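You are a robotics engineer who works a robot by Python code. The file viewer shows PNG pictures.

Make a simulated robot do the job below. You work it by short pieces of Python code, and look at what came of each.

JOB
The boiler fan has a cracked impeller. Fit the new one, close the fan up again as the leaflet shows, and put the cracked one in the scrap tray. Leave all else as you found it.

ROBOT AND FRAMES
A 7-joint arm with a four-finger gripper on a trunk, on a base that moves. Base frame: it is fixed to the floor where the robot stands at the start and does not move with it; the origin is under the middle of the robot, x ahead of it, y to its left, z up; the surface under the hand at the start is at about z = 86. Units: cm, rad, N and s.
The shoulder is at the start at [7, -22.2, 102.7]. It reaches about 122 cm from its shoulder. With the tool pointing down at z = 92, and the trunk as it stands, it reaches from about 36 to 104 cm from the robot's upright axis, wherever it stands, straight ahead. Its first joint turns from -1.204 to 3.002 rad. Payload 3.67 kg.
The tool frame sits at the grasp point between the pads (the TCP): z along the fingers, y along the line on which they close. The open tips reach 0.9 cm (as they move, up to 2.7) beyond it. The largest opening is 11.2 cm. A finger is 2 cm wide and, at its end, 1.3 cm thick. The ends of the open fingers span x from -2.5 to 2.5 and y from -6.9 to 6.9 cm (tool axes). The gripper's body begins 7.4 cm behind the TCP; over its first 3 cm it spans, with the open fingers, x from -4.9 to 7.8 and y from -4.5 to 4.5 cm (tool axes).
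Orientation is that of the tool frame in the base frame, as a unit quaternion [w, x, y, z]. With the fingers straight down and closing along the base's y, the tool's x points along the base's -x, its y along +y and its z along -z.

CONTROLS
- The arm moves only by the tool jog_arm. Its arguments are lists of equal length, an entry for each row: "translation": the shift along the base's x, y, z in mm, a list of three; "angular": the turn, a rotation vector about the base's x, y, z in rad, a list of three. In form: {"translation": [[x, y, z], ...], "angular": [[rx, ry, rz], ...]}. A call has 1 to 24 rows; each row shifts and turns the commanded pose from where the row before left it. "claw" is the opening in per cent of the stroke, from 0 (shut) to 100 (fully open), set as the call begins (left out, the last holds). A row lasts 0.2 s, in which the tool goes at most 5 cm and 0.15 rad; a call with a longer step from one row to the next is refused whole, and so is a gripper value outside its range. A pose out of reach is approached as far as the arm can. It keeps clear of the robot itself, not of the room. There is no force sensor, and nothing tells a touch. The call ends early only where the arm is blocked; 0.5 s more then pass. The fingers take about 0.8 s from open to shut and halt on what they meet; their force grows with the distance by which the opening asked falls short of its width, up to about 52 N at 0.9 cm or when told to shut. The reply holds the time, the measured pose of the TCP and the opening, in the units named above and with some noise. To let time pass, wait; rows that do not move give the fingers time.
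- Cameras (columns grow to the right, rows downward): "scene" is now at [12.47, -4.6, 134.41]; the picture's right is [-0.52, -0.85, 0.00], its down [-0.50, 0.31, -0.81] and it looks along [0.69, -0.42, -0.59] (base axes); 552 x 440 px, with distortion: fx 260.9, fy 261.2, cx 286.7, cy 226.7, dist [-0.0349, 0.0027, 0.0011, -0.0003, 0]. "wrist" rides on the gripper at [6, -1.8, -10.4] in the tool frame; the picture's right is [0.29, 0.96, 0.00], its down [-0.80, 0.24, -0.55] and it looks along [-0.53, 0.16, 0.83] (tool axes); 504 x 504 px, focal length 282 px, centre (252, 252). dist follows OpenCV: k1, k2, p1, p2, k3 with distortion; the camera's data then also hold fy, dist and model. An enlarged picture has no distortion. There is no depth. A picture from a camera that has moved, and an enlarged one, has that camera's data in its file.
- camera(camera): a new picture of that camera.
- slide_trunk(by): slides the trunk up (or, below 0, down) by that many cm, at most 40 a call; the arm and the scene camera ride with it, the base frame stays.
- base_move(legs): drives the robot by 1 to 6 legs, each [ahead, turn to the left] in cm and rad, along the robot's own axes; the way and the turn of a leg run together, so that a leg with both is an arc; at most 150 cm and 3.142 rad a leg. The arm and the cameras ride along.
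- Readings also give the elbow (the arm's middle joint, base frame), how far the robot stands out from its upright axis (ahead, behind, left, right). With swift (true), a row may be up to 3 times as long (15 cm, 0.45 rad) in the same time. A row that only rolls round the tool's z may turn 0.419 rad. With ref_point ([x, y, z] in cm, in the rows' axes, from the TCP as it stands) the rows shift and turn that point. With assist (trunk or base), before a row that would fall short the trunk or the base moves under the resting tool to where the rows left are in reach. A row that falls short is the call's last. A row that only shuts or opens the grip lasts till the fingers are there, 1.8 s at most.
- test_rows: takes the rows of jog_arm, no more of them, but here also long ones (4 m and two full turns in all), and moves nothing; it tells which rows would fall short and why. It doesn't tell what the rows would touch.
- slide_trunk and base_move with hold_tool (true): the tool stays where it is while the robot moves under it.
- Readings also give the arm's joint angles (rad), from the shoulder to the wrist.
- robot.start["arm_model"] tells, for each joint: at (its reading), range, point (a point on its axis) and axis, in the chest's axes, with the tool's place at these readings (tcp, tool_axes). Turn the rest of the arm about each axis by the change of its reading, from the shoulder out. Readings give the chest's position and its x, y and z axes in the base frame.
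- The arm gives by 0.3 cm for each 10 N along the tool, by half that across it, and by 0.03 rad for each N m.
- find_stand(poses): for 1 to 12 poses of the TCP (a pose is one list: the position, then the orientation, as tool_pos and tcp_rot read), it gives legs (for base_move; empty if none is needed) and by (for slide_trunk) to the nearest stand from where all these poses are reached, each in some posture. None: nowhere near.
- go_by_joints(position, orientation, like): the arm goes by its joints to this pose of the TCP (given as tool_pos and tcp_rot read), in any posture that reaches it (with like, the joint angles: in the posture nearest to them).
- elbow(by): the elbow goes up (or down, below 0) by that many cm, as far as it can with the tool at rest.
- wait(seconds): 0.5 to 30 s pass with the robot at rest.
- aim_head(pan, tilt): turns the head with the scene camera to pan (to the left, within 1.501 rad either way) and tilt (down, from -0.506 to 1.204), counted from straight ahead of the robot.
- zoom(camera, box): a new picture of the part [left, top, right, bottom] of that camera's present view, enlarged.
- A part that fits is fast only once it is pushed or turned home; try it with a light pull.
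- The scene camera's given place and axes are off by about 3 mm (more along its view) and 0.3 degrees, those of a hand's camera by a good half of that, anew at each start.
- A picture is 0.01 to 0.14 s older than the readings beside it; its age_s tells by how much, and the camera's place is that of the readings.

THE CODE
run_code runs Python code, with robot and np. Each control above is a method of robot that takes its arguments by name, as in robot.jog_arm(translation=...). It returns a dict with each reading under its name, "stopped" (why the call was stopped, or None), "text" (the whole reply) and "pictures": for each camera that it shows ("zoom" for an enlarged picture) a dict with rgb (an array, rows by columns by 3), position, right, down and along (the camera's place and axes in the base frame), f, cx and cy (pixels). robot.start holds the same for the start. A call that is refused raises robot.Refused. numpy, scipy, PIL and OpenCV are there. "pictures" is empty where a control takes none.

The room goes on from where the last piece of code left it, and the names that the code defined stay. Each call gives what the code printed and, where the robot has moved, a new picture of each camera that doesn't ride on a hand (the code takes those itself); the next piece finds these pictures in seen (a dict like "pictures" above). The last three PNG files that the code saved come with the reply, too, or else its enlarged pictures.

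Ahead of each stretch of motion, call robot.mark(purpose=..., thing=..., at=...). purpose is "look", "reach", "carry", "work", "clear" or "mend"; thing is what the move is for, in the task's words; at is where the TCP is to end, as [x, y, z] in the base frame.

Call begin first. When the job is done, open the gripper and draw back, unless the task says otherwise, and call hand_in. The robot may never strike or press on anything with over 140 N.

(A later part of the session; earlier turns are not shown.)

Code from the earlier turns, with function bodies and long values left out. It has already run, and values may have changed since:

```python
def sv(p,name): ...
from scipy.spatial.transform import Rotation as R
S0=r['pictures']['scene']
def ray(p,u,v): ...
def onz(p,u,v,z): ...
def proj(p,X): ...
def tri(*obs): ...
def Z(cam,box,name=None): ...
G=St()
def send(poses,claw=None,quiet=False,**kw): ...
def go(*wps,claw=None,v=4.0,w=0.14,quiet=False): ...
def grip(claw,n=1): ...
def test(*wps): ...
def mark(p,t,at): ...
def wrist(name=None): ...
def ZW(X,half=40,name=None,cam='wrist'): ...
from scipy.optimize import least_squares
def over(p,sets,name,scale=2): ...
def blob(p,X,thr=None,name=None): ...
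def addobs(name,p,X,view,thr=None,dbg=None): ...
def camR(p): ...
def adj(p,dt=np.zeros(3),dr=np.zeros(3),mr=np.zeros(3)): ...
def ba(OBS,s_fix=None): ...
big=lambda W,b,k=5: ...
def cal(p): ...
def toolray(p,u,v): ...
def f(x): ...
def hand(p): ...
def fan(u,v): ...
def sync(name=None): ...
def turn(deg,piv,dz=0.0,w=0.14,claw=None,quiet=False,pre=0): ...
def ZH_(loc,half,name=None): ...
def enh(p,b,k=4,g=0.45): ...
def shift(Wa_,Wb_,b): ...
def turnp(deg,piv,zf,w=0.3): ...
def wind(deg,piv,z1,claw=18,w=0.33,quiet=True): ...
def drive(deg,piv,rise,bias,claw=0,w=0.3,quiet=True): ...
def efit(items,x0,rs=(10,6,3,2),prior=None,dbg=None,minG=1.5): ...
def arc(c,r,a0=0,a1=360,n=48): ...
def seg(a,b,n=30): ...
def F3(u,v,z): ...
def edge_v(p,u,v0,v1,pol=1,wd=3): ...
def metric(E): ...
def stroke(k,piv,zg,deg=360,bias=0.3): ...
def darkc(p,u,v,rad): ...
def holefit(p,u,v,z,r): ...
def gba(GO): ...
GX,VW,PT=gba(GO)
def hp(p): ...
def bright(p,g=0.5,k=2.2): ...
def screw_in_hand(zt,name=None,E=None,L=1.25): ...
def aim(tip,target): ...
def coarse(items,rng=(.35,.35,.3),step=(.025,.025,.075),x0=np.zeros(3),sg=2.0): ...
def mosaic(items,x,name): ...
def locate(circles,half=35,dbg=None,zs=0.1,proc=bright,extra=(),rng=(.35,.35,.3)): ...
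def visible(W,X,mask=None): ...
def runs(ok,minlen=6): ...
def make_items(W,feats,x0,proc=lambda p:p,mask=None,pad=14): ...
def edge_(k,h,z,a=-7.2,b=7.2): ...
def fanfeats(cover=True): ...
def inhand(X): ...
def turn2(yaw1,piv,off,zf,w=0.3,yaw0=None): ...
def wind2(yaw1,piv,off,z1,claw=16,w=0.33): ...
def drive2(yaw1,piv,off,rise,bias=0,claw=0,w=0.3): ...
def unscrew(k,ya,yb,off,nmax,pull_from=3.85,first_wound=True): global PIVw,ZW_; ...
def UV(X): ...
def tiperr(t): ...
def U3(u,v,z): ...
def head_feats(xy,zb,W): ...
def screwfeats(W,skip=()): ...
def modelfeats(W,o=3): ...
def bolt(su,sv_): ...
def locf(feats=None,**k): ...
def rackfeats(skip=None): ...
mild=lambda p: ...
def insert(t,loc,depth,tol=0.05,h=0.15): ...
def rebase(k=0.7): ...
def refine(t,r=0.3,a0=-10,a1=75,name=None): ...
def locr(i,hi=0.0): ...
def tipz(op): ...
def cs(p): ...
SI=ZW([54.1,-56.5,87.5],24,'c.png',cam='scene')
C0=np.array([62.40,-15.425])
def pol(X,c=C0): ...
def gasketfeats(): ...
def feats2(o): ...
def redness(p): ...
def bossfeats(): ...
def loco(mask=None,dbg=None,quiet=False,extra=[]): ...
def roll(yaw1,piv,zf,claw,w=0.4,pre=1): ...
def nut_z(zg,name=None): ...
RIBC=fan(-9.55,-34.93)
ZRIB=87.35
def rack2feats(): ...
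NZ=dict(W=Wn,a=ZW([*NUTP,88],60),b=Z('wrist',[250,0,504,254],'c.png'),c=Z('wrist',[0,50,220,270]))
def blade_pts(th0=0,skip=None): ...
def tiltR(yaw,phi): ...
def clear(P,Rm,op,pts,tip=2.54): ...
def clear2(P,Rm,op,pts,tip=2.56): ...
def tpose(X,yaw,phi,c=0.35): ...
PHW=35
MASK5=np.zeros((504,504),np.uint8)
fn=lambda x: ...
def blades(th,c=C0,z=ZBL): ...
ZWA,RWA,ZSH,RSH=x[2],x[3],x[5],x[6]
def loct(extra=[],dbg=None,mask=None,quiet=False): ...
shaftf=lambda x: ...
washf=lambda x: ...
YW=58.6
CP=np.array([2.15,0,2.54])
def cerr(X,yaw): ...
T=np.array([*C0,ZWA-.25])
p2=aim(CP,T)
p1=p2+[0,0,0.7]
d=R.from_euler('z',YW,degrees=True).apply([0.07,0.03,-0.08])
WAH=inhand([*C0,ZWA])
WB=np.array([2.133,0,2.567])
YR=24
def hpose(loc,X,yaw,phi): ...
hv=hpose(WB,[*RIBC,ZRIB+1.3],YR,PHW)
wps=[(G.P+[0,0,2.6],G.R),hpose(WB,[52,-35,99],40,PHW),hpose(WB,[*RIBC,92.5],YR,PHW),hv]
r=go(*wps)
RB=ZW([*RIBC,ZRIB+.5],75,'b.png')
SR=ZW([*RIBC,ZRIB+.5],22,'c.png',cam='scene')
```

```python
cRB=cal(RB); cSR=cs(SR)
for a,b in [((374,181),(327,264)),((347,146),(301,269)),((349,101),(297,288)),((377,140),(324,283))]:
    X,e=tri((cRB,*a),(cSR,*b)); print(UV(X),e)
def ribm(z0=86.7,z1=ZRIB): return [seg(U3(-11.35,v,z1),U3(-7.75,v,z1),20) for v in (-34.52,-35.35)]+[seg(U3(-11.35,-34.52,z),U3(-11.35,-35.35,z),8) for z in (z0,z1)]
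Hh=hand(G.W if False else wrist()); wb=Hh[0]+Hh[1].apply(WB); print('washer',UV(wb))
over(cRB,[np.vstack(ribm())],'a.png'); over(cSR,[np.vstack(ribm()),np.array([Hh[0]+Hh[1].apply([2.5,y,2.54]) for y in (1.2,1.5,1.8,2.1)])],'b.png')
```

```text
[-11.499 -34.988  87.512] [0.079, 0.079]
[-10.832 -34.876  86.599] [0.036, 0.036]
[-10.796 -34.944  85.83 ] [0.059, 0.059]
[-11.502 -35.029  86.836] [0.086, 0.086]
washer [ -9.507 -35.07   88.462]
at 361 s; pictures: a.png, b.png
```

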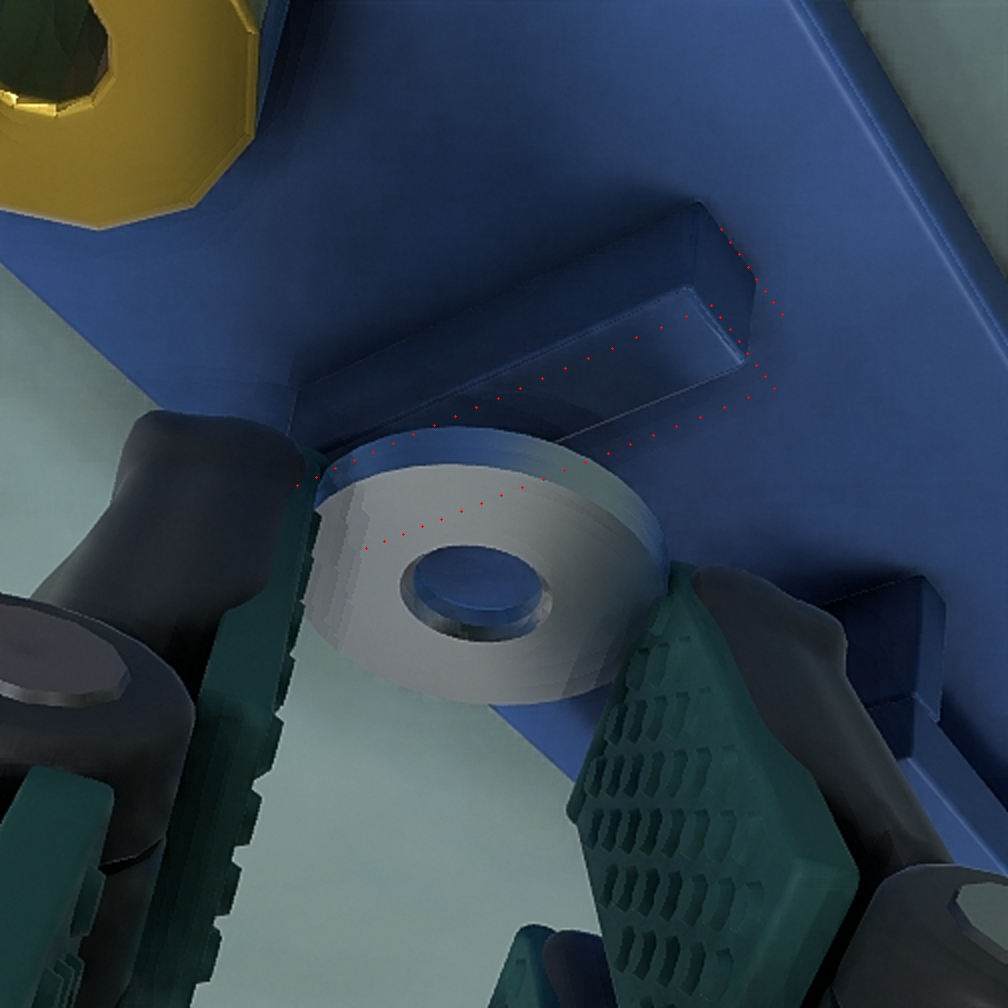

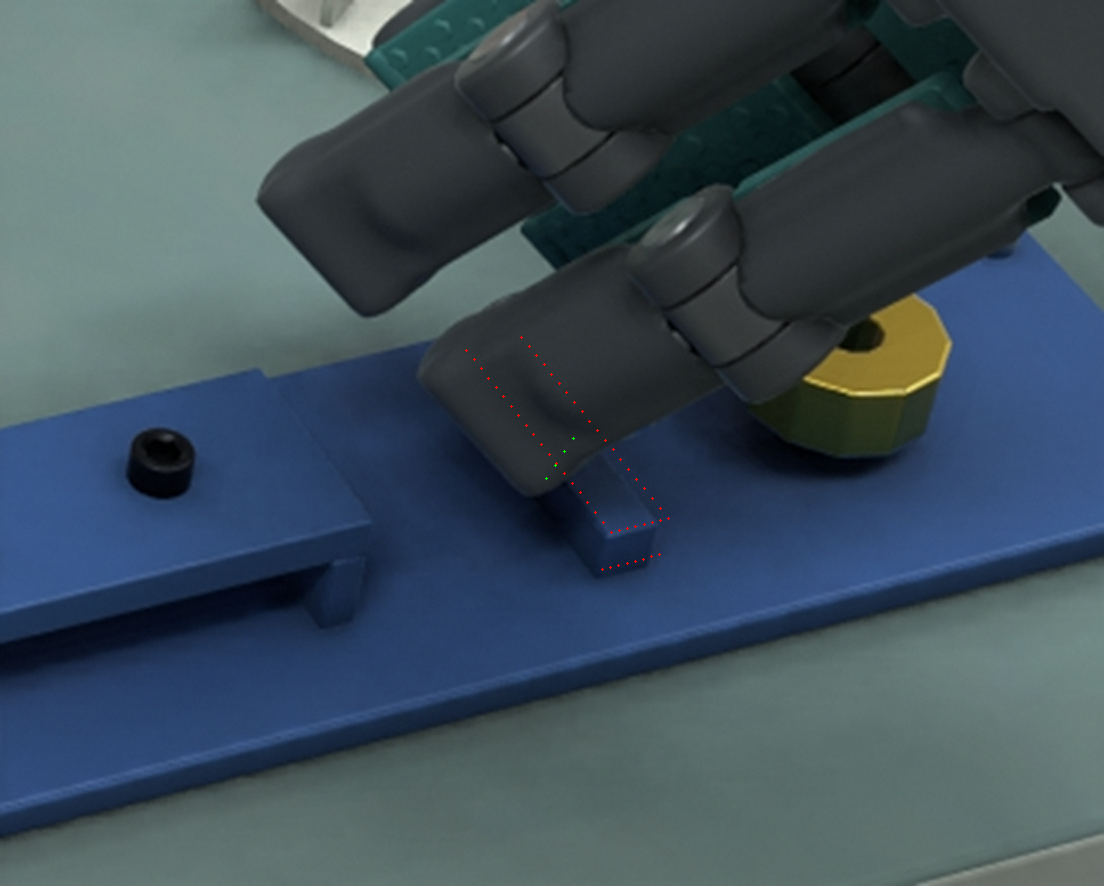

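```python
Wf=cal(wrist()); za=cal(Z('wrist',[380,240,440,300],'a.png')); zb=cal(Z('wrist',[45,0,105,60],'b.png'))
ob=[(cRB,(374,181),U3(-11.35,-34.5,ZRIB)),(cRB,(345,143),U3(-11.35,-35.27,ZRIB)),(cRB,(349,101),U3(-11.35,-35.27,86.68)),(cRB,(377,140),U3(-11.35,-34.5,86.68)),(cRB,(147,190),U3(-7.75,-35.27,86.68)),(Wf,(73,7),PT['r2']),(Wf,(411.5,268),PT['r1'])]
s=least_squares(lambda t:np.r_[np.concatenate([(proj(p,X-t)[0]-uv)/p['f']/0.003 for p,uv,X in ob]),t/0.12],np.zeros(3),loss='soft_l1'); print(s.x,np.round(s.fun,1))
G.H=Hh[0]+s.x; G.HR=Hh[1]; print(UV(G.H+G.HR.apply(WB)))
```

```text
[-0.089  0.187  0.232] [ 0.1 -1.4  0.1 -1.7  0.5 -0.4  0.6 -0.2  0.8  2.  -1.   3.2 -1.9  3.2
 -0.7  1.6  1.9]
[ -9.638 -34.909  88.695]
at 361 s; pictures: a.png, b.png
```

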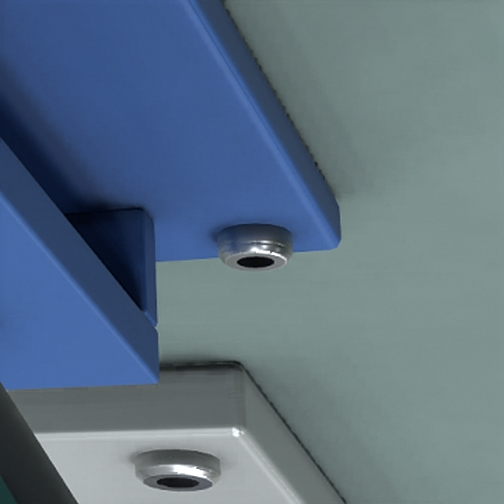

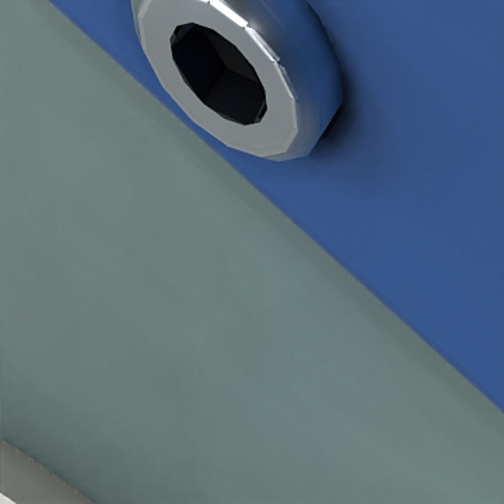

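```python
ob=ob[:5]+[(zb,(219,73),PT['r2']),(za,(255,262),PT['r1']),(za,(177,483),bolt(-1,-1))]
s=least_squares(lambda t:np.r_[np.concatenate([(proj(p,X-t)[0]-uv)/p['f']/0.003 for p,uv,X in ob]),t/0.12],np.zeros(3),loss='soft_l1'); print(s.x,np.round(s.fun,1))
G.H=Hh[0]+s.x; print(UV(G.H+G.HR.apply(WB)))
RIBC=fan(-9.55,-34.9)
p2=aim(WB,[*RIBC,ZRIB+0.02]); 
r=send([(p2+[0,0,z],G.R) for z in (0.7,0.25,0)])
Wq=sync(); RB2=ZH_([2.15,0,2.3],70,'a.png'); ZW([*RIBC,ZRIB+.5],22,'b.png',cam='scene')
c2=cal(ZW([*RIBC,ZRIB+.3],75,'c.png'))
```

```text
[-0.054  0.218  0.161] [ 0.1 -0.9 -0.  -1.3  0.4 -0.   0.6  0.3  0.4  2.5 -0.8  0.7 -0.2  0.2
 -0.4 -0.4 -0.4  1.8  1.3]
[ -9.61  -34.871  88.624]
t 362.1 P [ 45.43 -47.39  90.7 ] dP [ 0.14  -0.267 -0.023] dR [0.004 0.003 0.003] yaw 24.0 open 2.4 j [2.363, 2.019, 1.161, 2.45, -1.574, -1.41, 0.084] 
hand [ 45.33  -47.31   90.684] -cmd [ 0.04  -0.187 -0.039] -read [-0.1    0.08  -0.016] dR [ 0.005 -0.     0.003]
at 362 s; pictures: scene, a.png, b.png, c.png
```

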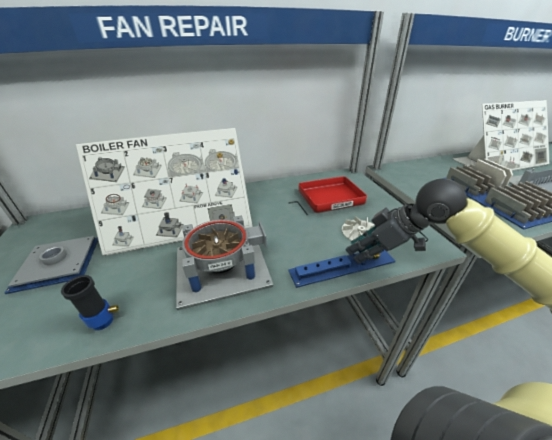

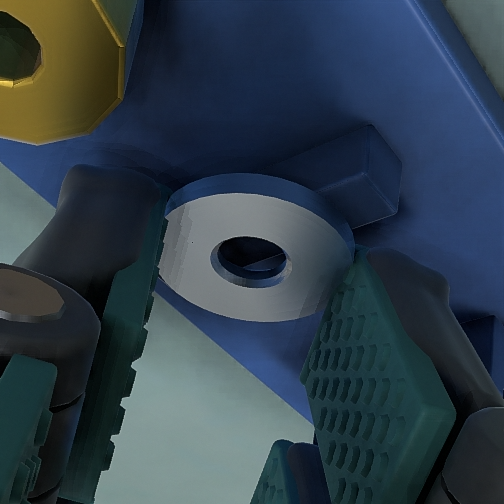

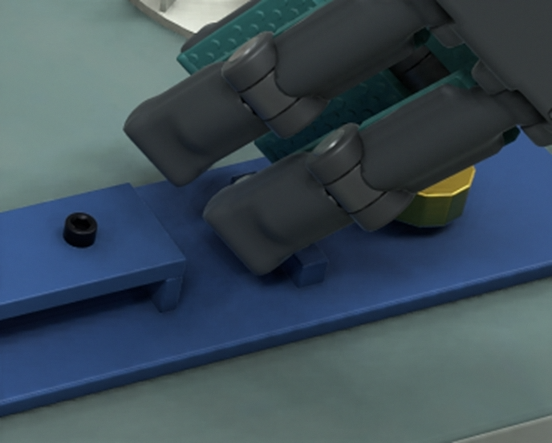

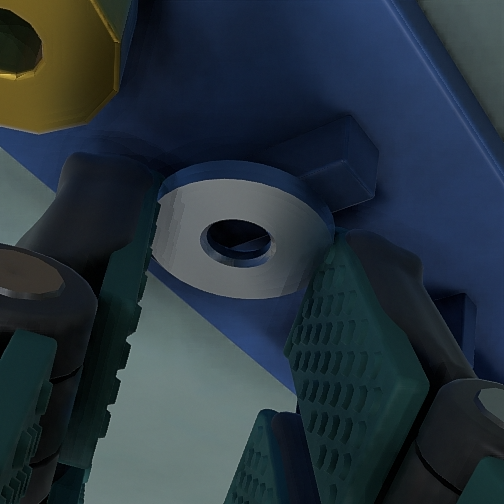

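```python
Hh=hand(Wq); cB=cal(RB2)
za=cal(ZW(PT['r1']+[0.7,1.5,0.2],30,'a.png'))
ob=[(cB,(396,213),U3(-11.35,-34.5,ZRIB)),(cB,(365,170),U3(-11.35,-35.27,ZRIB)),(cB,(371,124),U3(-11.35,-35.27,86.68)),(cB,(402,166),U3(-11.35,-34.5,86.68))]
print(proj(za,PT['r1']),proj(za,bolt(-1,-1)))
for zz in (0,0.1,0.2):
    s=least_squares(lambda t:np.concatenate([(proj(p,X-[t[0],t[1],zz])[0]-uv)/p['f']/0.003 for p,uv,X in ob]),np.zeros(2)); print(zz,s.x,s.cost,UV(Hh[0]+[*s.x,zz]+Hh[1].apply(WB)))
```

```text
[[261.937 177.96 ]] [[173.909 373.129]]
0 [0.019 0.285] 0.5573063358215572 [ -9.458 -34.834  87.357]
0.1 [-0.063  0.212] 0.7259975770296575 [ -9.521 -34.925  87.457]
0.2 [-0.145  0.138] 0.9549664119582366 [ -9.583 -35.015  87.557]
at 362 s; pictures: a.png
```

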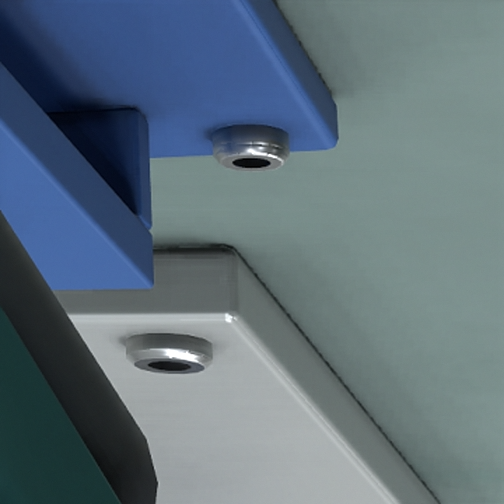

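```python
r=send([(G.P+[0,0,-0.1],G.R)],quiet=True)
mark('clear','washer',G.P+[0,0,3])
r=grip(28,2)
ZH_([2.15,0,2.3],70,'a.png')
r=go((G.P+[0,0,3],None),v=1.5)
Ww=sync('b.png'); SWs=ZW([*RIBC,ZRIB+.3],22,'c.png',cam='scene')
```

```text
t 363.2 P [ 45.26 -47.29  90.69] dP [-0.03  -0.167  0.067] dR [0.005 0.003 0.005] yaw 24.1 open 3.12 j [2.361, 2.021, 1.159, 2.454, -1.578, -1.408, 0.084] 
t 364.3 P [ 45.31 -47.24  93.66] dP [ 0.02  -0.117  0.037] dR [0.005 0.003 0.005] yaw 24.1 open 3.12 j [2.381, 1.986, 1.211, 2.44, -1.524, -1.449, 0.108] 
hand [ 45.271 -47.387  93.707] -cmd [-0.019 -0.263  0.085] -read [-0.039 -0.147  0.047] dR [0.004 0.    0.002]
at 364 s; pictures: scene, a.png, b.png, c.png
```

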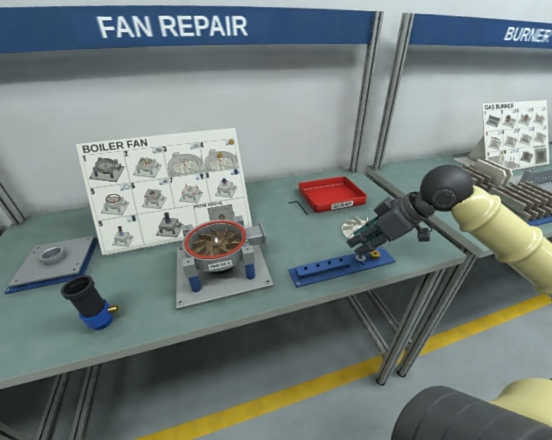

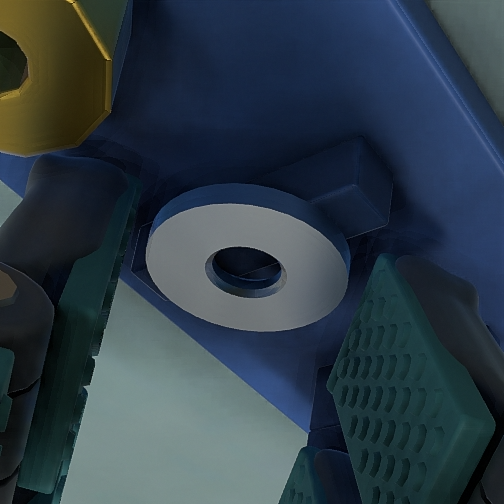

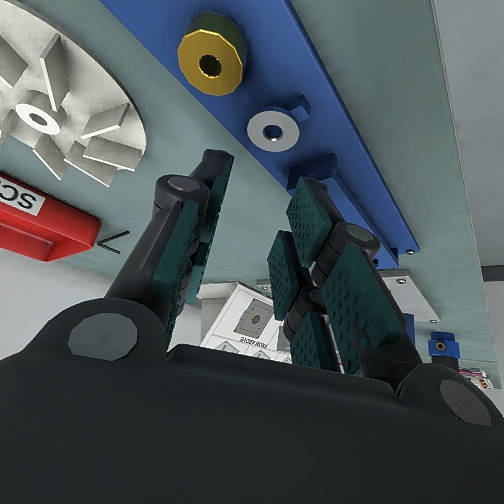

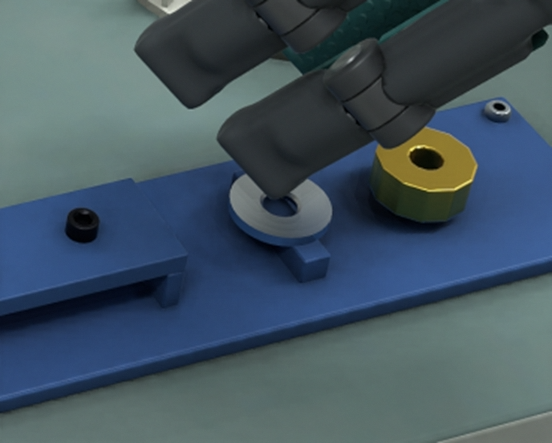

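```python
YI=59.4; PHI=30; CP=np.array([2.25,0,2.54]); ZHUB=94.43
G.P=0.5*(G.H+np.array(G.last['tool_pos'])); G.R=R.from_rotvec(0.6*(G.HR*G.R.inv()).as_rotvec())*G.R
T=np.array([*C0,ZHUB-0.47])
mark('reach','cracked impeller',hpose(CP,T,YI,PHI)[0])
r=go(hpose(CP,[48,-42,97],30,34),hpose(CP,[54,-30,100.5],45,32),hpose(CP,[C0[0]-.3,C0[1]-.6,99.5],YI,PHI),hpose(CP,[*C0,95.75],YI,PHI),claw=23)
hubf=lambda x:arc(np.array([*C0,ZHUB])-x,1.09,YI+180-110,YI+180+110,50)
loct([shaftf,hubf],dbg='a.png'); print(cerr(T,YI)); p2=adj(cal(ZW([*C0,94.6],110)),G.dt); over(p2,[np.vstack(blades(17.4,z=94.97)),arc([*C0,ZHUB],1.09)],'b.png')
```

```text
t 367.2 P [ 62.6  -14.72  99.26] dP [-0.145  0.121  0.185] dR [0.005 0.002 0.   ] yaw 59.3 open 2.55 j [2.229, 1.03, 1.154, 2.189, -1.236, -0.991, 0.049] 
loct dt [ 0.08   0.003 -0.062] err 0.28 149 hand [ 62.704 -14.598  99.207] -cmd [-0.042  0.243  0.132] dR [0.005 0.002 0.002]
[0.2   0.172 1.92 ]
at 367 s; pictures: scene, a.png, b.png
```

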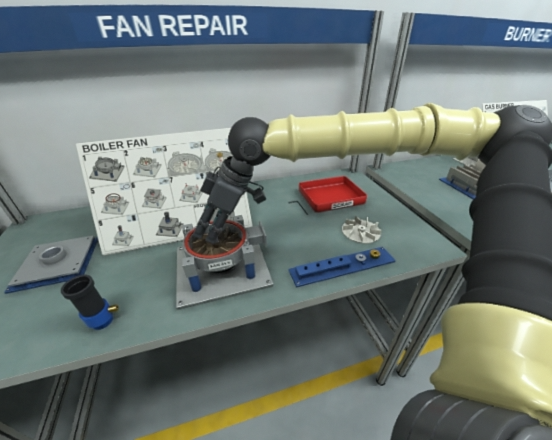

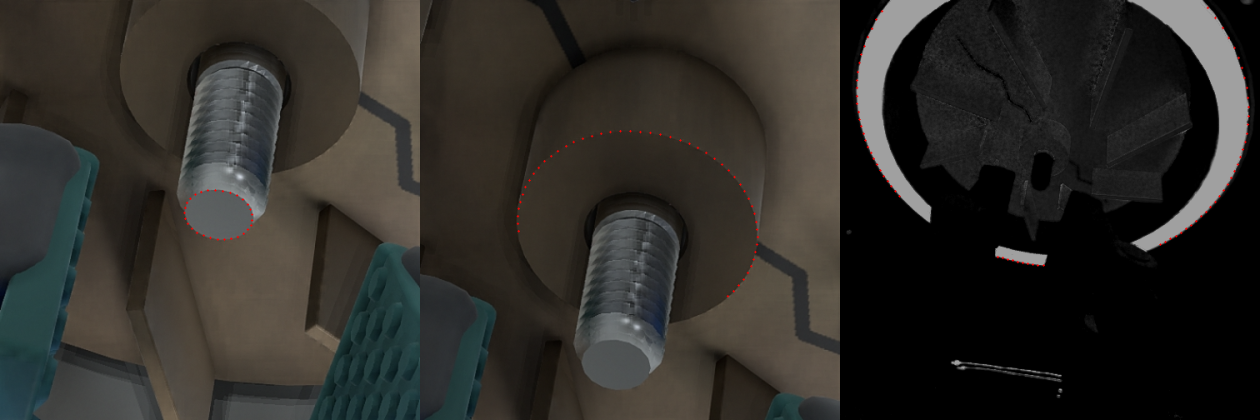

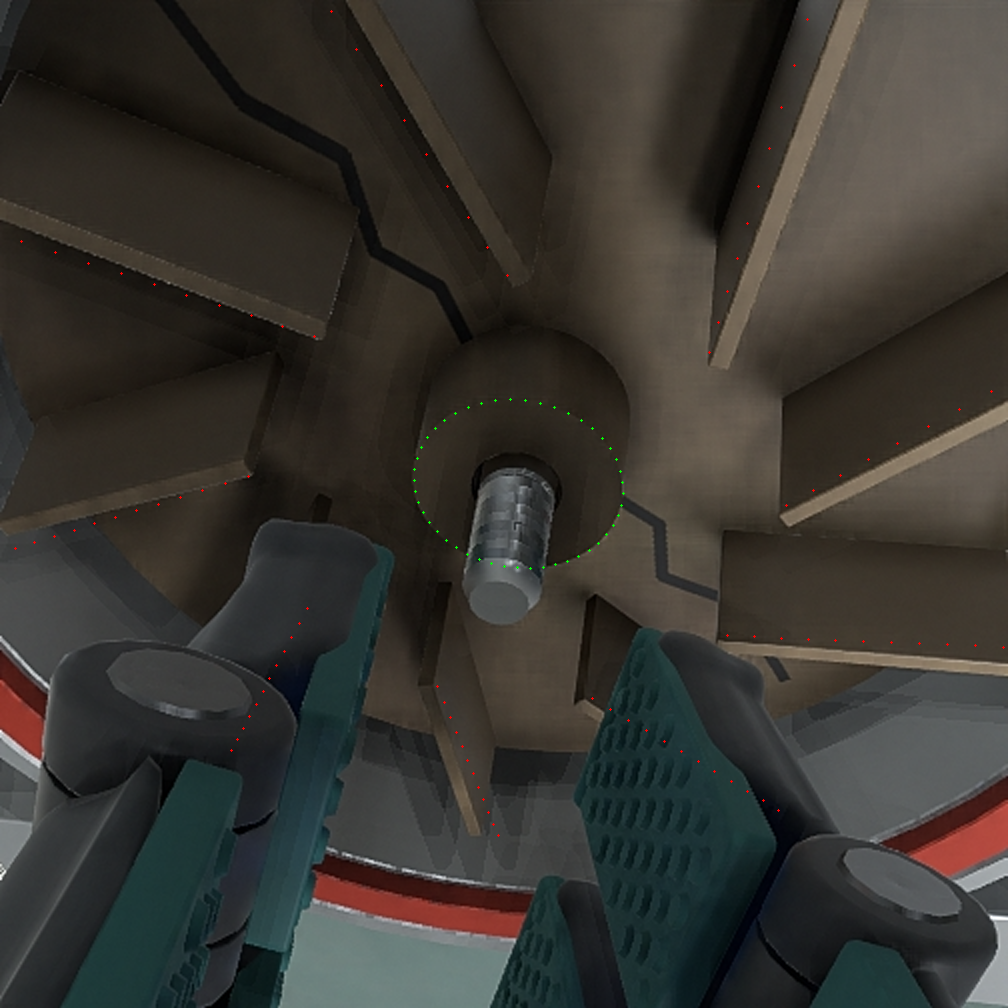

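```python
YI=57.2; rebase()
r=go(hpose(CP,T+[0,0,1.25],YI,PHI),v=1,quiet=True)
loct([shaftf,hubf]); e=cerr(T,YI); print(e)
p2=aim(CP,T); 
r=send([(p2+[0,0,z],G.R) for z in (1.1,0.7,0.3,0)])
loct([shaftf,hubf]); print(cerr(T,YI)); ZW([*C0,94.4],80,'a.png'); ZW([*C0,95],16,'b.png',cam='scene');
```

```text
loct dt [-0.033 -0.005  0.075] err 0.26 152 hand [ 62.739 -14.889  98.532] -cmd [-0.028 -0.034 -0.002] dR [0.007 0.001 0.001]
[-0.027  0.019  1.244]
t 368.8 P [ 62.73 -15.01  97.09] dP [-0.068 -0.167 -0.201] dR [0.007 0.004 0.004] yaw 57.2 open 2.55 j [2.22, 1.037, 1.121, 2.21, -1.29, -0.96, 0.101] 
loct dt [ 0.04   0.127 -0.014] err 0.33 140 hand [ 62.74  -14.965  97.148] -cmd [-0.058 -0.122 -0.143] dR [0.006 0.001 0.003]
[-0.091 -0.025 -0.14 ]
at 369 s; pictures: scene, a.png, b.png
```

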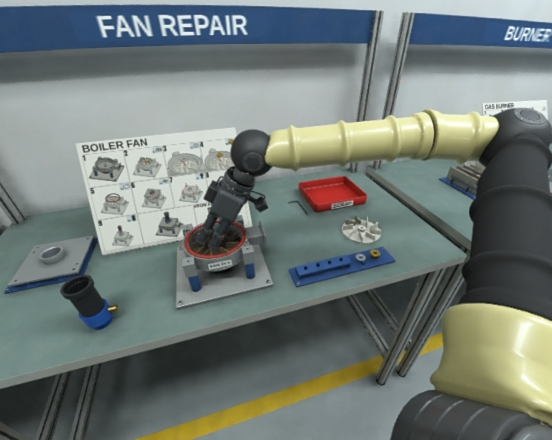

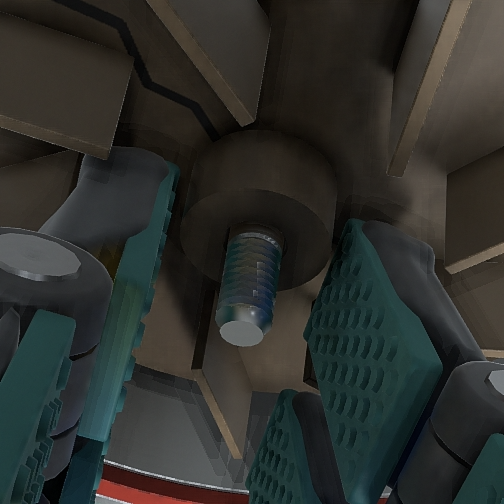

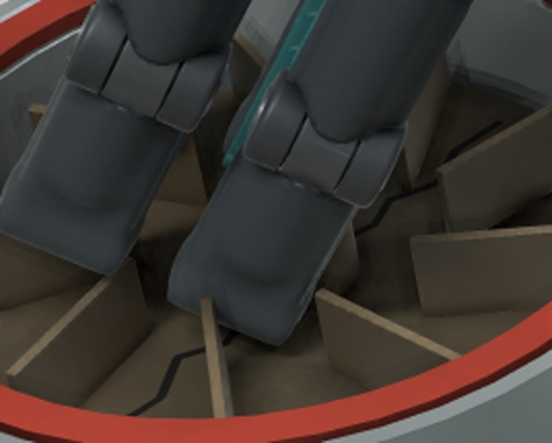

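```python
mark('work','cracked impeller',G.P+[0,0,5])
r=grip(5,2)
loct([shaftf,hubf]); print(cerr(T,YI)); IA1=ZH_([2.25,0,2.3],80,'a.png'); IH=inhand([*C0,ZHUB]); IHR=G.HR; print(IH)
r=send([(G.P+[0.03,0.04,z],G.R) for z in (0.3,0.7,1.2,1.8)])
loct([]); print(cerr(T,YI)); IA2=ZH_([2.25,0,2.3],80,'b.png'); sv(G.W,'c.png')
```

```text
t 369.6 P [ 62.75 -14.97  97.08] dP [-0.048 -0.127 -0.211] dR [ 0.002 -0.005  0.003] yaw 57.5 open 2.04 j [2.222, 1.035, 1.119, 2.211, -1.299, -0.958, 0.105] 
loct dt [ 0.042  0.12  -0.035] err 0.25 111 hand [ 62.752 -14.925  97.06 ] -cmd [-0.046 -0.082 -0.231] dR [ 0.002 -0.006  0.004]
[-0.052 -0.04  -0.228]
[1.853 0.037 1.963]
t 370.7 P [ 62.69 -15.02  98.95] dP [-0.138 -0.217 -0.141] dR [ 0.002 -0.001  0.004] yaw 57.4 open 2.04 j [2.243, 1.031, 1.129, 2.199, -1.264, -0.979, 0.094] 
loct dt [-0.118  0.051 -0.078] err 0.24 74 hand [ 62.761 -14.957  98.681] -cmd [-0.068 -0.154 -0.41 ] dR [ 0.003 -0.002  0.002]
[-0.078 -0.052  1.394]
at 371 s; pictures: scene, a.png, b.png, c.png
```

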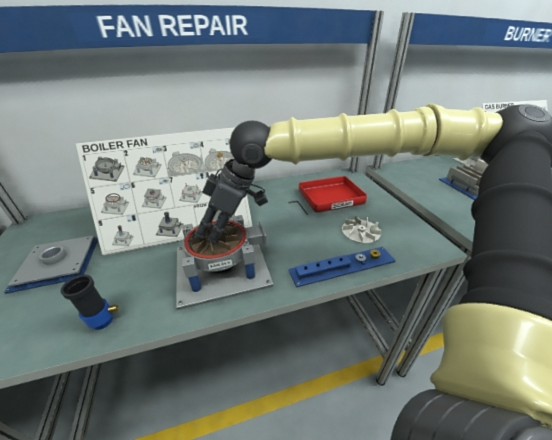

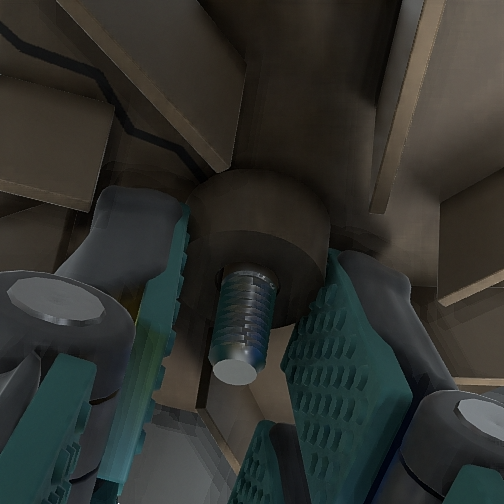

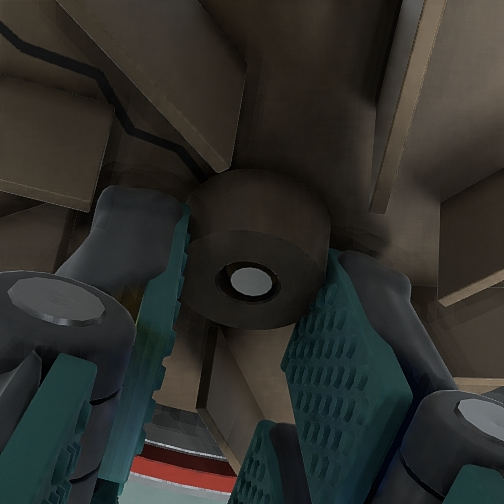

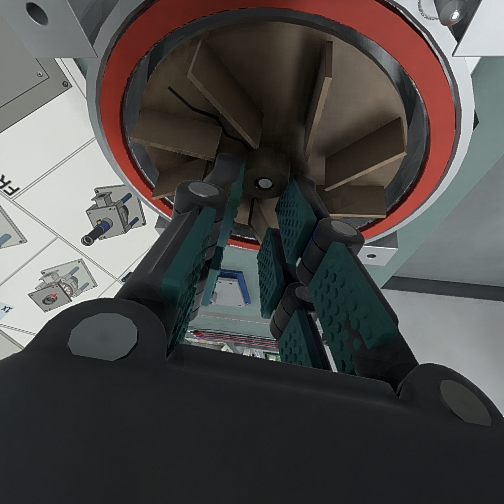

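```python
r=send([(G.P+[0.02,0.03,z],G.R) for z in (0.5,1.1,1.7,2.4,3.3,4.2,4.8)])
sync('a.png'); SH=ZW([*C0,96],40,'b.png',cam='scene'); ST=ZW([76,-63,88],45,'c.png',cam='scene')
```

```text
t 372.5 P [ 62.74 -15.15 103.69] dP [-0.108 -0.377 -0.201] dR [ 0.    -0.002  0.004] yaw 57.5 open 2.04 j [2.293, 1.019, 1.171, 2.159, -1.18, -1.044, 0.072] 
hand [ 62.786 -15.001 103.749] -cmd [-0.062 -0.228 -0.142] -read [0.046 0.149 0.059] dR [ 0.002 -0.003  0.002]
at 372 s; pictures: scene, a.png, b.png, c.png
```

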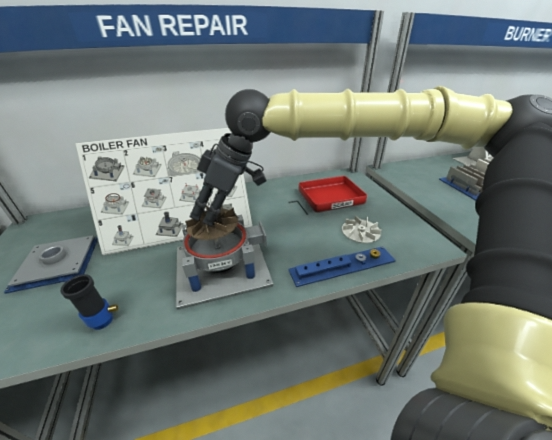

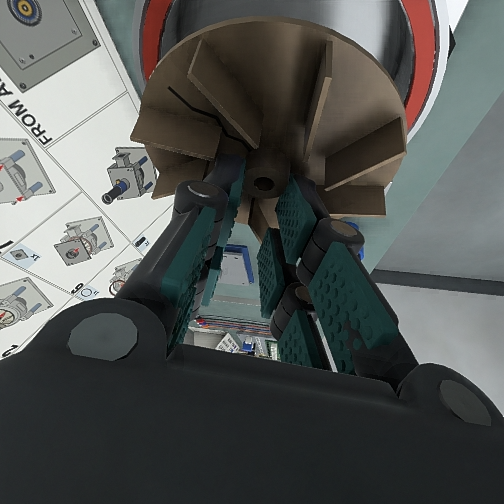

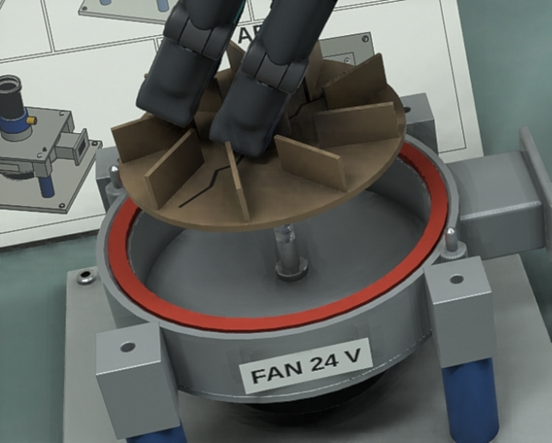

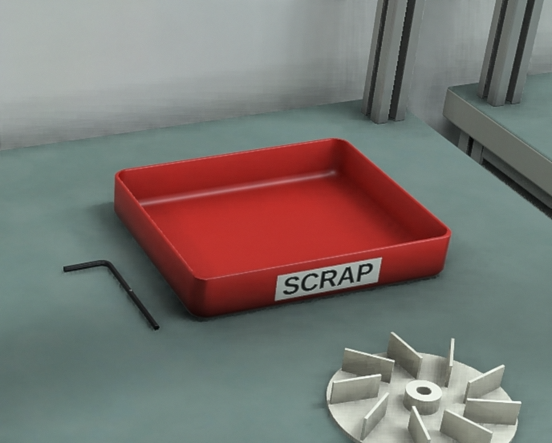

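```python
c=cs(ST); b=onz(c,203,318,86.15); o,d=ray(c,197,281); t=((b[:2]-o[:2])@d[:2])/(d[:2]@d[:2]); ZT=(o+d*t)[2]; print(b,ZT)
cor=np.array([onz(c,*uv,ZT) for uv in [(113,171),(340,136),(455,235),(194,282)]]); print(cor,cor.mean(0)); TRAY=cor.mean(0)[:2]
print('new impeller hub',onz(c,424,391,87.67),onz(cs(SI),282,194,87.67))
G.P=0.5*(G.H+np.array(G.last['tool_pos']))
YT=20
hv=hpose(IH,[*TRAY,86.15+0.25+1.52+2.5],YT,PHI)
wps=[hpose(IH,[68,-36,101.3],42,PHI),hpose(IH,[*(TRAY+[-0.7,2]),96.5],YT+2,PHI),hv]
test(*wps,(hv[0]-[0,0,2.6],hv[1]))
mark('carry','cracked impeller',hv[0]-[0,0,2.5])
r=go(*wps); print(r['elbow'])
sync('a.png'); ST2=ZW([*TRAY,88],45,'b.png',cam='scene')
```

```text
[ 69.913 -51.54   86.15 ] 89.0807723678612
[[ 86.798 -55.195  89.081]
 [ 82.328 -74.42   89.081]
 [ 65.704 -70.471  89.081]
 [ 70.29  -50.824  89.081]] [ 76.28  -62.727  89.081]
new impeller hub [ 54.452 -56.74   87.67 ] [ 54.453 -56.737  87.67 ]
every row is in reach
t 376.6 P [ 76.95 -62.1   93.3 ] dP [0.072 0.449 0.253] dR [ 0.004  0.    -0.   ] yaw 19.8 open 2.04 j [2.208, 1.37, 1.014, 1.621, -1.379, -1.115, -0.14] 
[18.99, -72.56, 109.34]
hand [ 76.901 -62.062  93.174] -cmd [0.022 0.487 0.127] -read [-0.049  0.038 -0.126] dR [ 0.003  0.001 -0.002]
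at 377 s; pictures: scene, a.png, b.png
```

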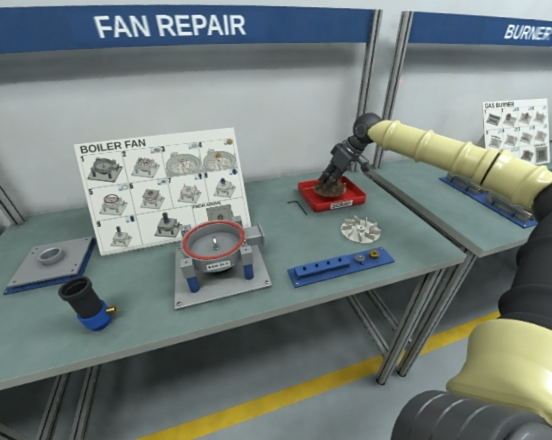

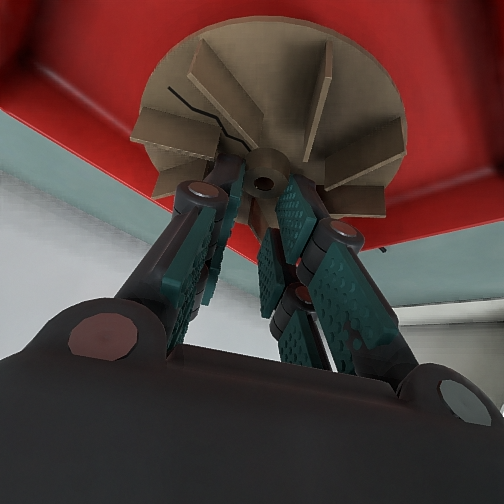

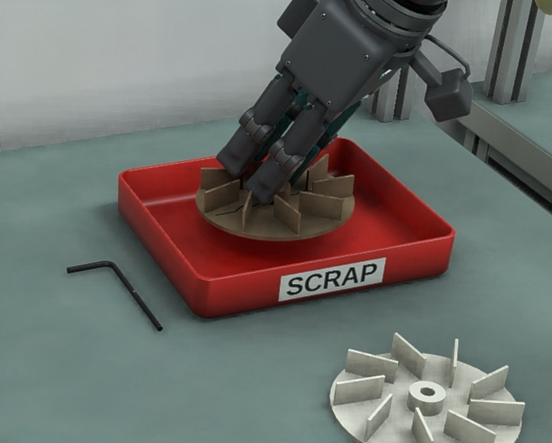

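```python
print(G.last['robot x, y, heading'],G.last['chest position'],G.last['chest axes'],ST2['position'],ST2['right'],S0['right'])
G.P[2]=93.23
r=send([(G.P+[0,0,z],G.R) for z in (-0.9,-1.8,-2.4,-2.75)])
sync(); IA3=ZH_([2.25,0,2.3],80,'a.png'); ZW([*TRAY,88],30,'b.png',cam='scene');
```

```text
[0.08, -0.1, -0.004] [0.06, -0.42, 102.79] [[1.0, 0.0, -0.0003], [0.0, 1.0, 0.0039], [0.0003, -0.0039, 1.0]] [ 12.49  -5.11 134.55] [-0.524 -0.852 -0.003] [-0.524 -0.852  0.   ]
t 378.6 P [ 76.74 -62.38  90.42] dP [-0.138  0.169 -0.06 ] dR [ 0.008 -0.001  0.003] yaw 19.9 open 2.04 j [2.18, 1.379, 0.99, 1.618, -1.374, -1.065, -0.161] 
hand [ 76.952 -62.523  90.459] -cmd [ 0.074  0.026 -0.021] -read [ 0.212 -0.143  0.039] dR [ 0.006 -0.001 -0.002]
at 379 s; pictures: scene, a.png, b.png
```

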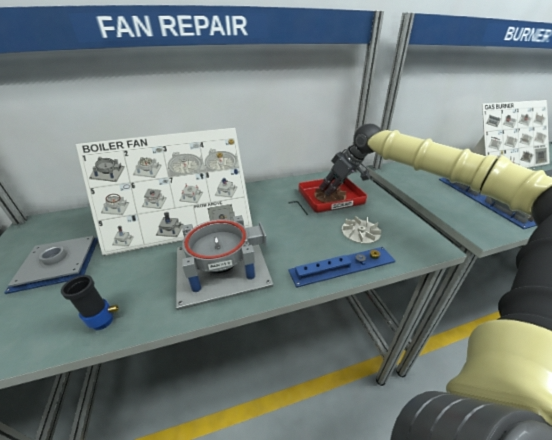

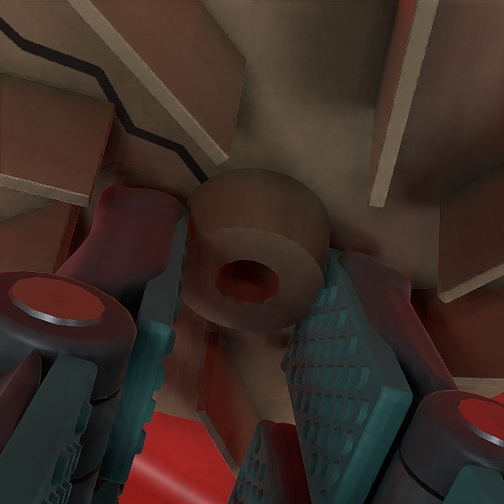

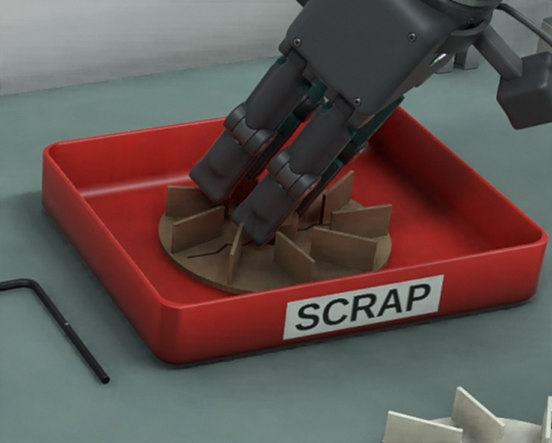

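```python
mark('clear','cracked impeller',G.P+[0,0,5])
r=send([(G.P+[0,0,-0.1],G.R)],quiet=True); r=grip(23,2)
r=go((G.P+[0,0,1.5],None),(G.P+[0,0,5],None),v=1.5)
sync('a.png'); ZW([*TRAY,88],30,'b.png',cam='scene'); SI2=ZW([54.45,-56.74,87.5],24,'c.png',cam='scene')
def cs(p): return adj(p,VW['S'][:3],VW['S'][3:])
print(SI2['position'],SI['position'])
```

```text
t 379.9 P [ 76.88 -62.51  90.4 ] dP [0.002 0.039 0.02 ] dR [-0.002 -0.001  0.   ] yaw 20.1 open 2.55 j [2.18, 1.379, 0.988, 1.62, -1.382, -1.065, -0.161] 
t 381.4 P [ 77.01 -62.41  95.18] dP [ 0.132  0.139 -0.2  ] dR [ 0.    -0.     0.001] yaw 20.0 open 2.55 j [2.238, 1.361, 1.004, 1.602, -1.363, -1.138, -0.155] 
hand [ 76.918 -62.416  95.034] -cmd [ 0.04   0.133 -0.346] -read [-0.092 -0.006 -0.146] dR [-0.003 -0.001 -0.001]
[ 12.49  -4.75 134.53] [ 12.47  -4.63 134.48]
at 381 s; pictures: scene, a.png, b.png, c.png
```

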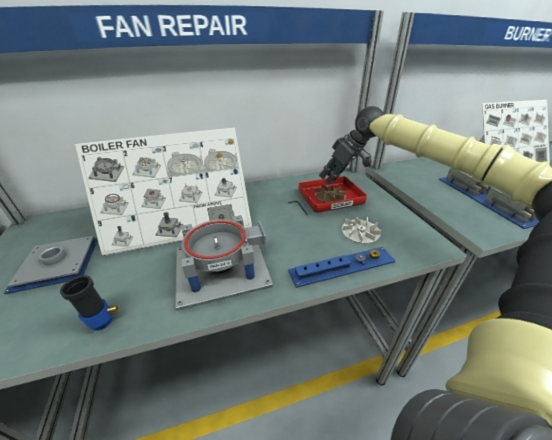

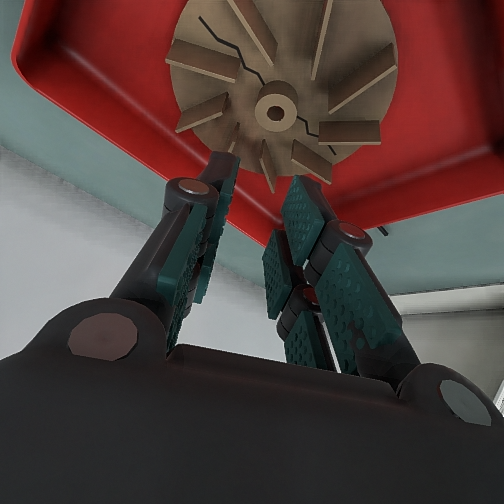

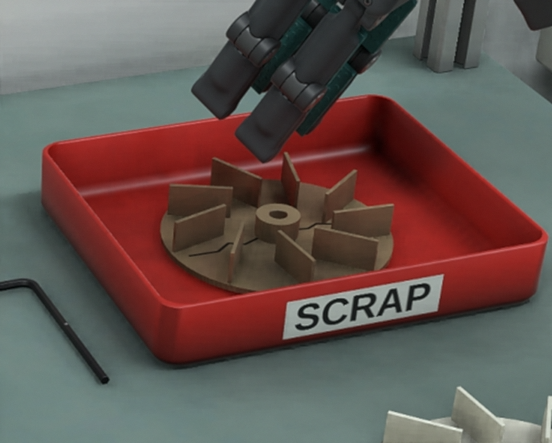

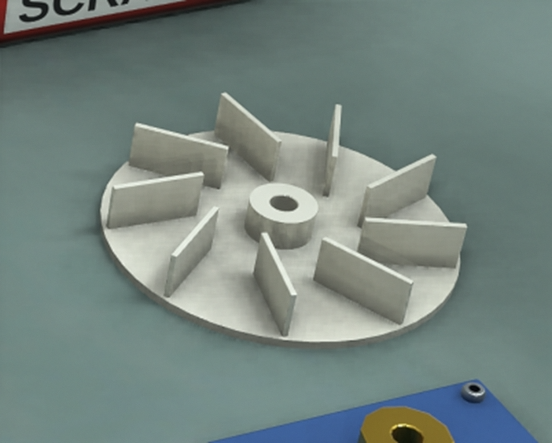

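```python
c=cs(SI2); inn=[(265,233),(323,240),(367,219),(367,188),(280,140),(227,148),(202,174),(217,209)]; out=[(293,295),(412,282),(466,225),(434,156),(338,105),(223,94),(136,125),(113,187),(173,257)]
hubc=onz(c,284,203,87.67); Xo=np.array([onz(c,*uv,88.21) for uv in out]); cc=Xo.mean(0)[:2]; print(hubc,cc)
pi_=np.array([pol(onz(c,*uv,88.21),cc) for uv in inn]); po=np.array([pol(X,cc) for X in Xo]); print(pi_[:,0],pi_[:,1]%40); print(po[:,0],(po[:,1]-17.3)%40)
# and the wrist picture taken at the rack
cw=cal(NZ['b']); print([np.round(pol(onz(cw,*uv,88.21),cc),2) for uv in [(251,47),(336,50),(241,209),(408,163),(104,128)]])
```

```text
[ 54.489 -56.783  87.67 ] [ 54.53  -56.807]
[2.666 2.786 2.742 2.633 2.793 2.719 2.709 2.715] [ 1.16  39.418  1.933 39.432 39.829  0.721  0.768  2.27 ]
[5.608 5.597 5.625 5.621 5.626 5.587 5.592 5.626 5.676] [0.255 0.752 0.873 0.236 0.467 0.593 0.497 0.117 0.642]
[array([  2.52, 167.72]), array([   2.74, -151.86]), array([   5.52, -178.5 ]), array([   5.76, -139.08]), array([  5.33, 139.74])]
at 381 s; pictures: none, as the robot has not moved
```

```python
NC=np.array([54.52,-56.80]); ZNH=87.67; YN=42.5
G.P=0.5*(G.H+np.array(G.last['tool_pos']))
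T=np.array([*NC,ZNH-0.55])
wps=[hpose(CP,[68,-60.5,93.5],27,PHI),hpose(CP,[NC[0]+1,NC[1]-.3,92],YN-1,PHI),hpose(CP,[*NC,89.2],YN,PHI)]
test(*wps,hpose(CP,T,YN,PHI))
mark('reach','new impeller',hpose(CP,T,YN,PHI)[0])
r=go(*wps,claw=23); print(r['elbow'])
def impfeats(c,zh,yaw): return [lambda x:arc(np.array([*c,zh])-x[:3],1.09,n=60),lambda x:arc(np.array([*c,zh])-x[:3],0.45,n=36),lambda x:arc(np.array([*c,zh-1.12])-x[:3],5.74,yaw+180-120,yaw+180+120,100)]
locf(impfeats(NC,ZNH,YN),mask=MASK5,dbg='a.png'); print(cerr(T,YN))
p2=adj(cal(ZW([*NC,87.8],130)),G.dt); over(p2,[np.vstack(blades(0.5,c=NC,z=ZNH+.54)),arc([*NC,ZNH],1.09)],'b.png')
```

```text
every row is in reach
t 384.2 P [ 55.11 -56.5   92.67] dP [ 0.09  -0.158  0.145] dR [0.004 0.002 0.001] yaw 42.4 open 2.55 j [2.34, 1.785, 1.114, 2.046, -1.346, -1.429, -0.422] 
[2.52, -73.59, 95.98]
locf dt [ 0.029 -0.053 -0.697] err 0.26 8 hand [ 55.144 -56.555  91.908] -cmd [ 0.124 -0.214 -0.617] dR [ 0.004  0.    -0.001]
[-0.044 -0.231  1.461]
at 384 s; pictures: scene, a.png, b.png
```

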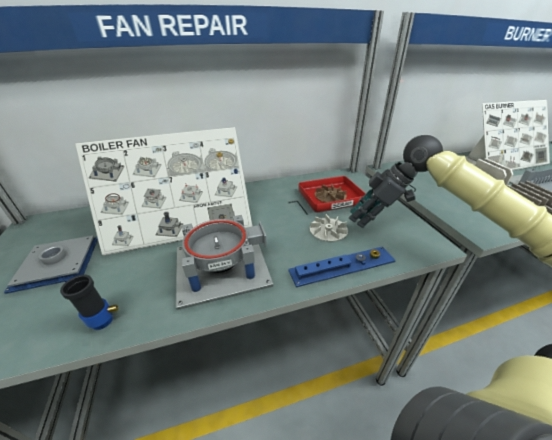

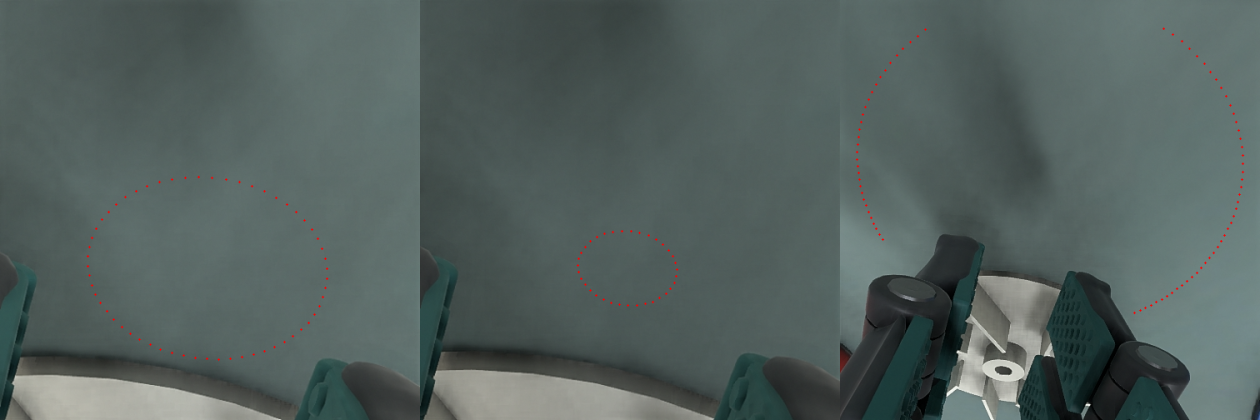

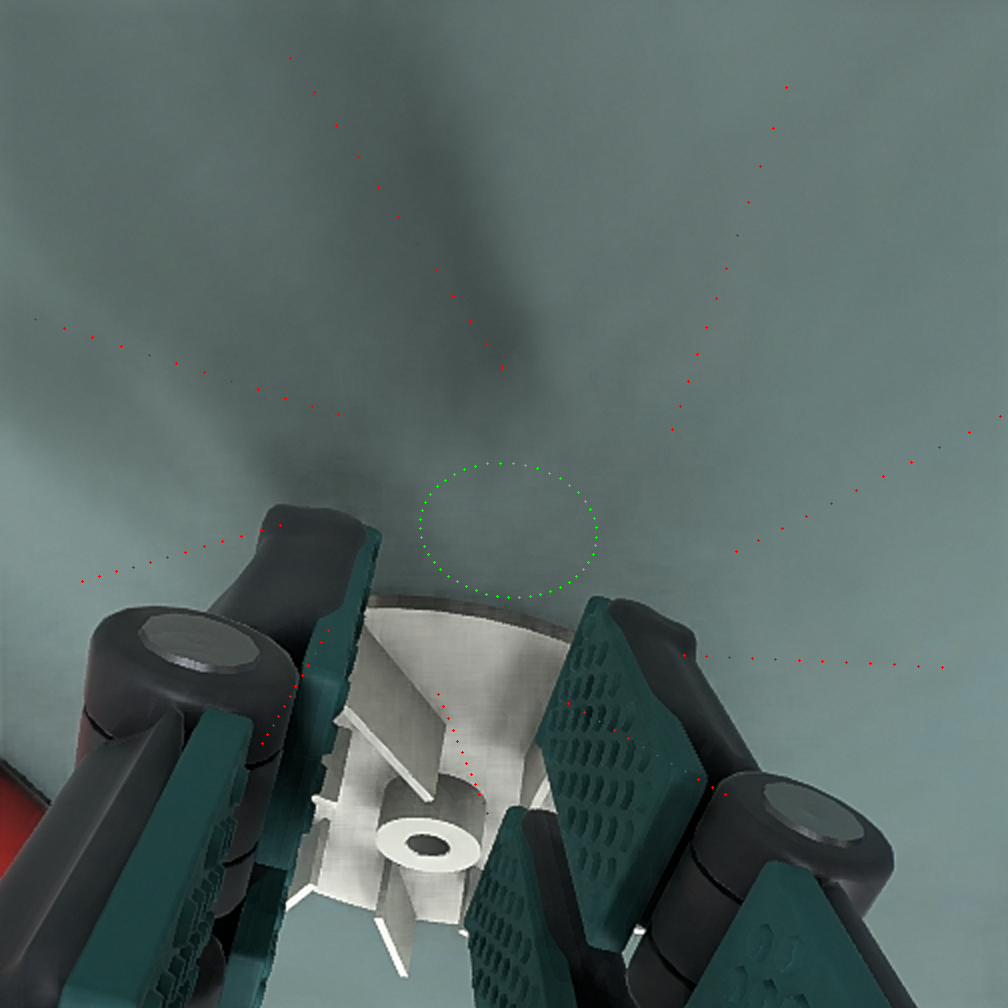

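```python
print(G.last['text'])
Sx=Z('scene',[275,165,405,295],'a.png'); Sy=Z('scene',[300,205,356,250],'b.png'); wrist('c.png')
```

```text
t: 384.2
tool_pos: [55.11, -56.5, 92.67]
tcp_rot: [0.241, -0.35, 0.9, 0.096]
opening: 2.55
joint angles: [2.34, 1.785, 1.114, 2.046, -1.346, -1.429, -0.422]
elbow: [2.52, -73.59, 95.98]
joints allow a turn about the tool's z of: [3.316, -2.443]
trunk travel left (down, up): [-47.5, 36.5]
robot x, y, heading: [0.08, -0.1, -0.004]
stands out: [59.3, 28.0, 30.0, 81.5]
chest position: [-0.04, -0.11, 102.65]
chest axes: [[1.0, 0.0, 0.0], [0.0, 1.0, 0.0008], [0.0, -0.0008, 1.0]]
head pan, tilt: [-0.552, 0.63]
at 384 s; pictures: a.png, b.png, c.png
```

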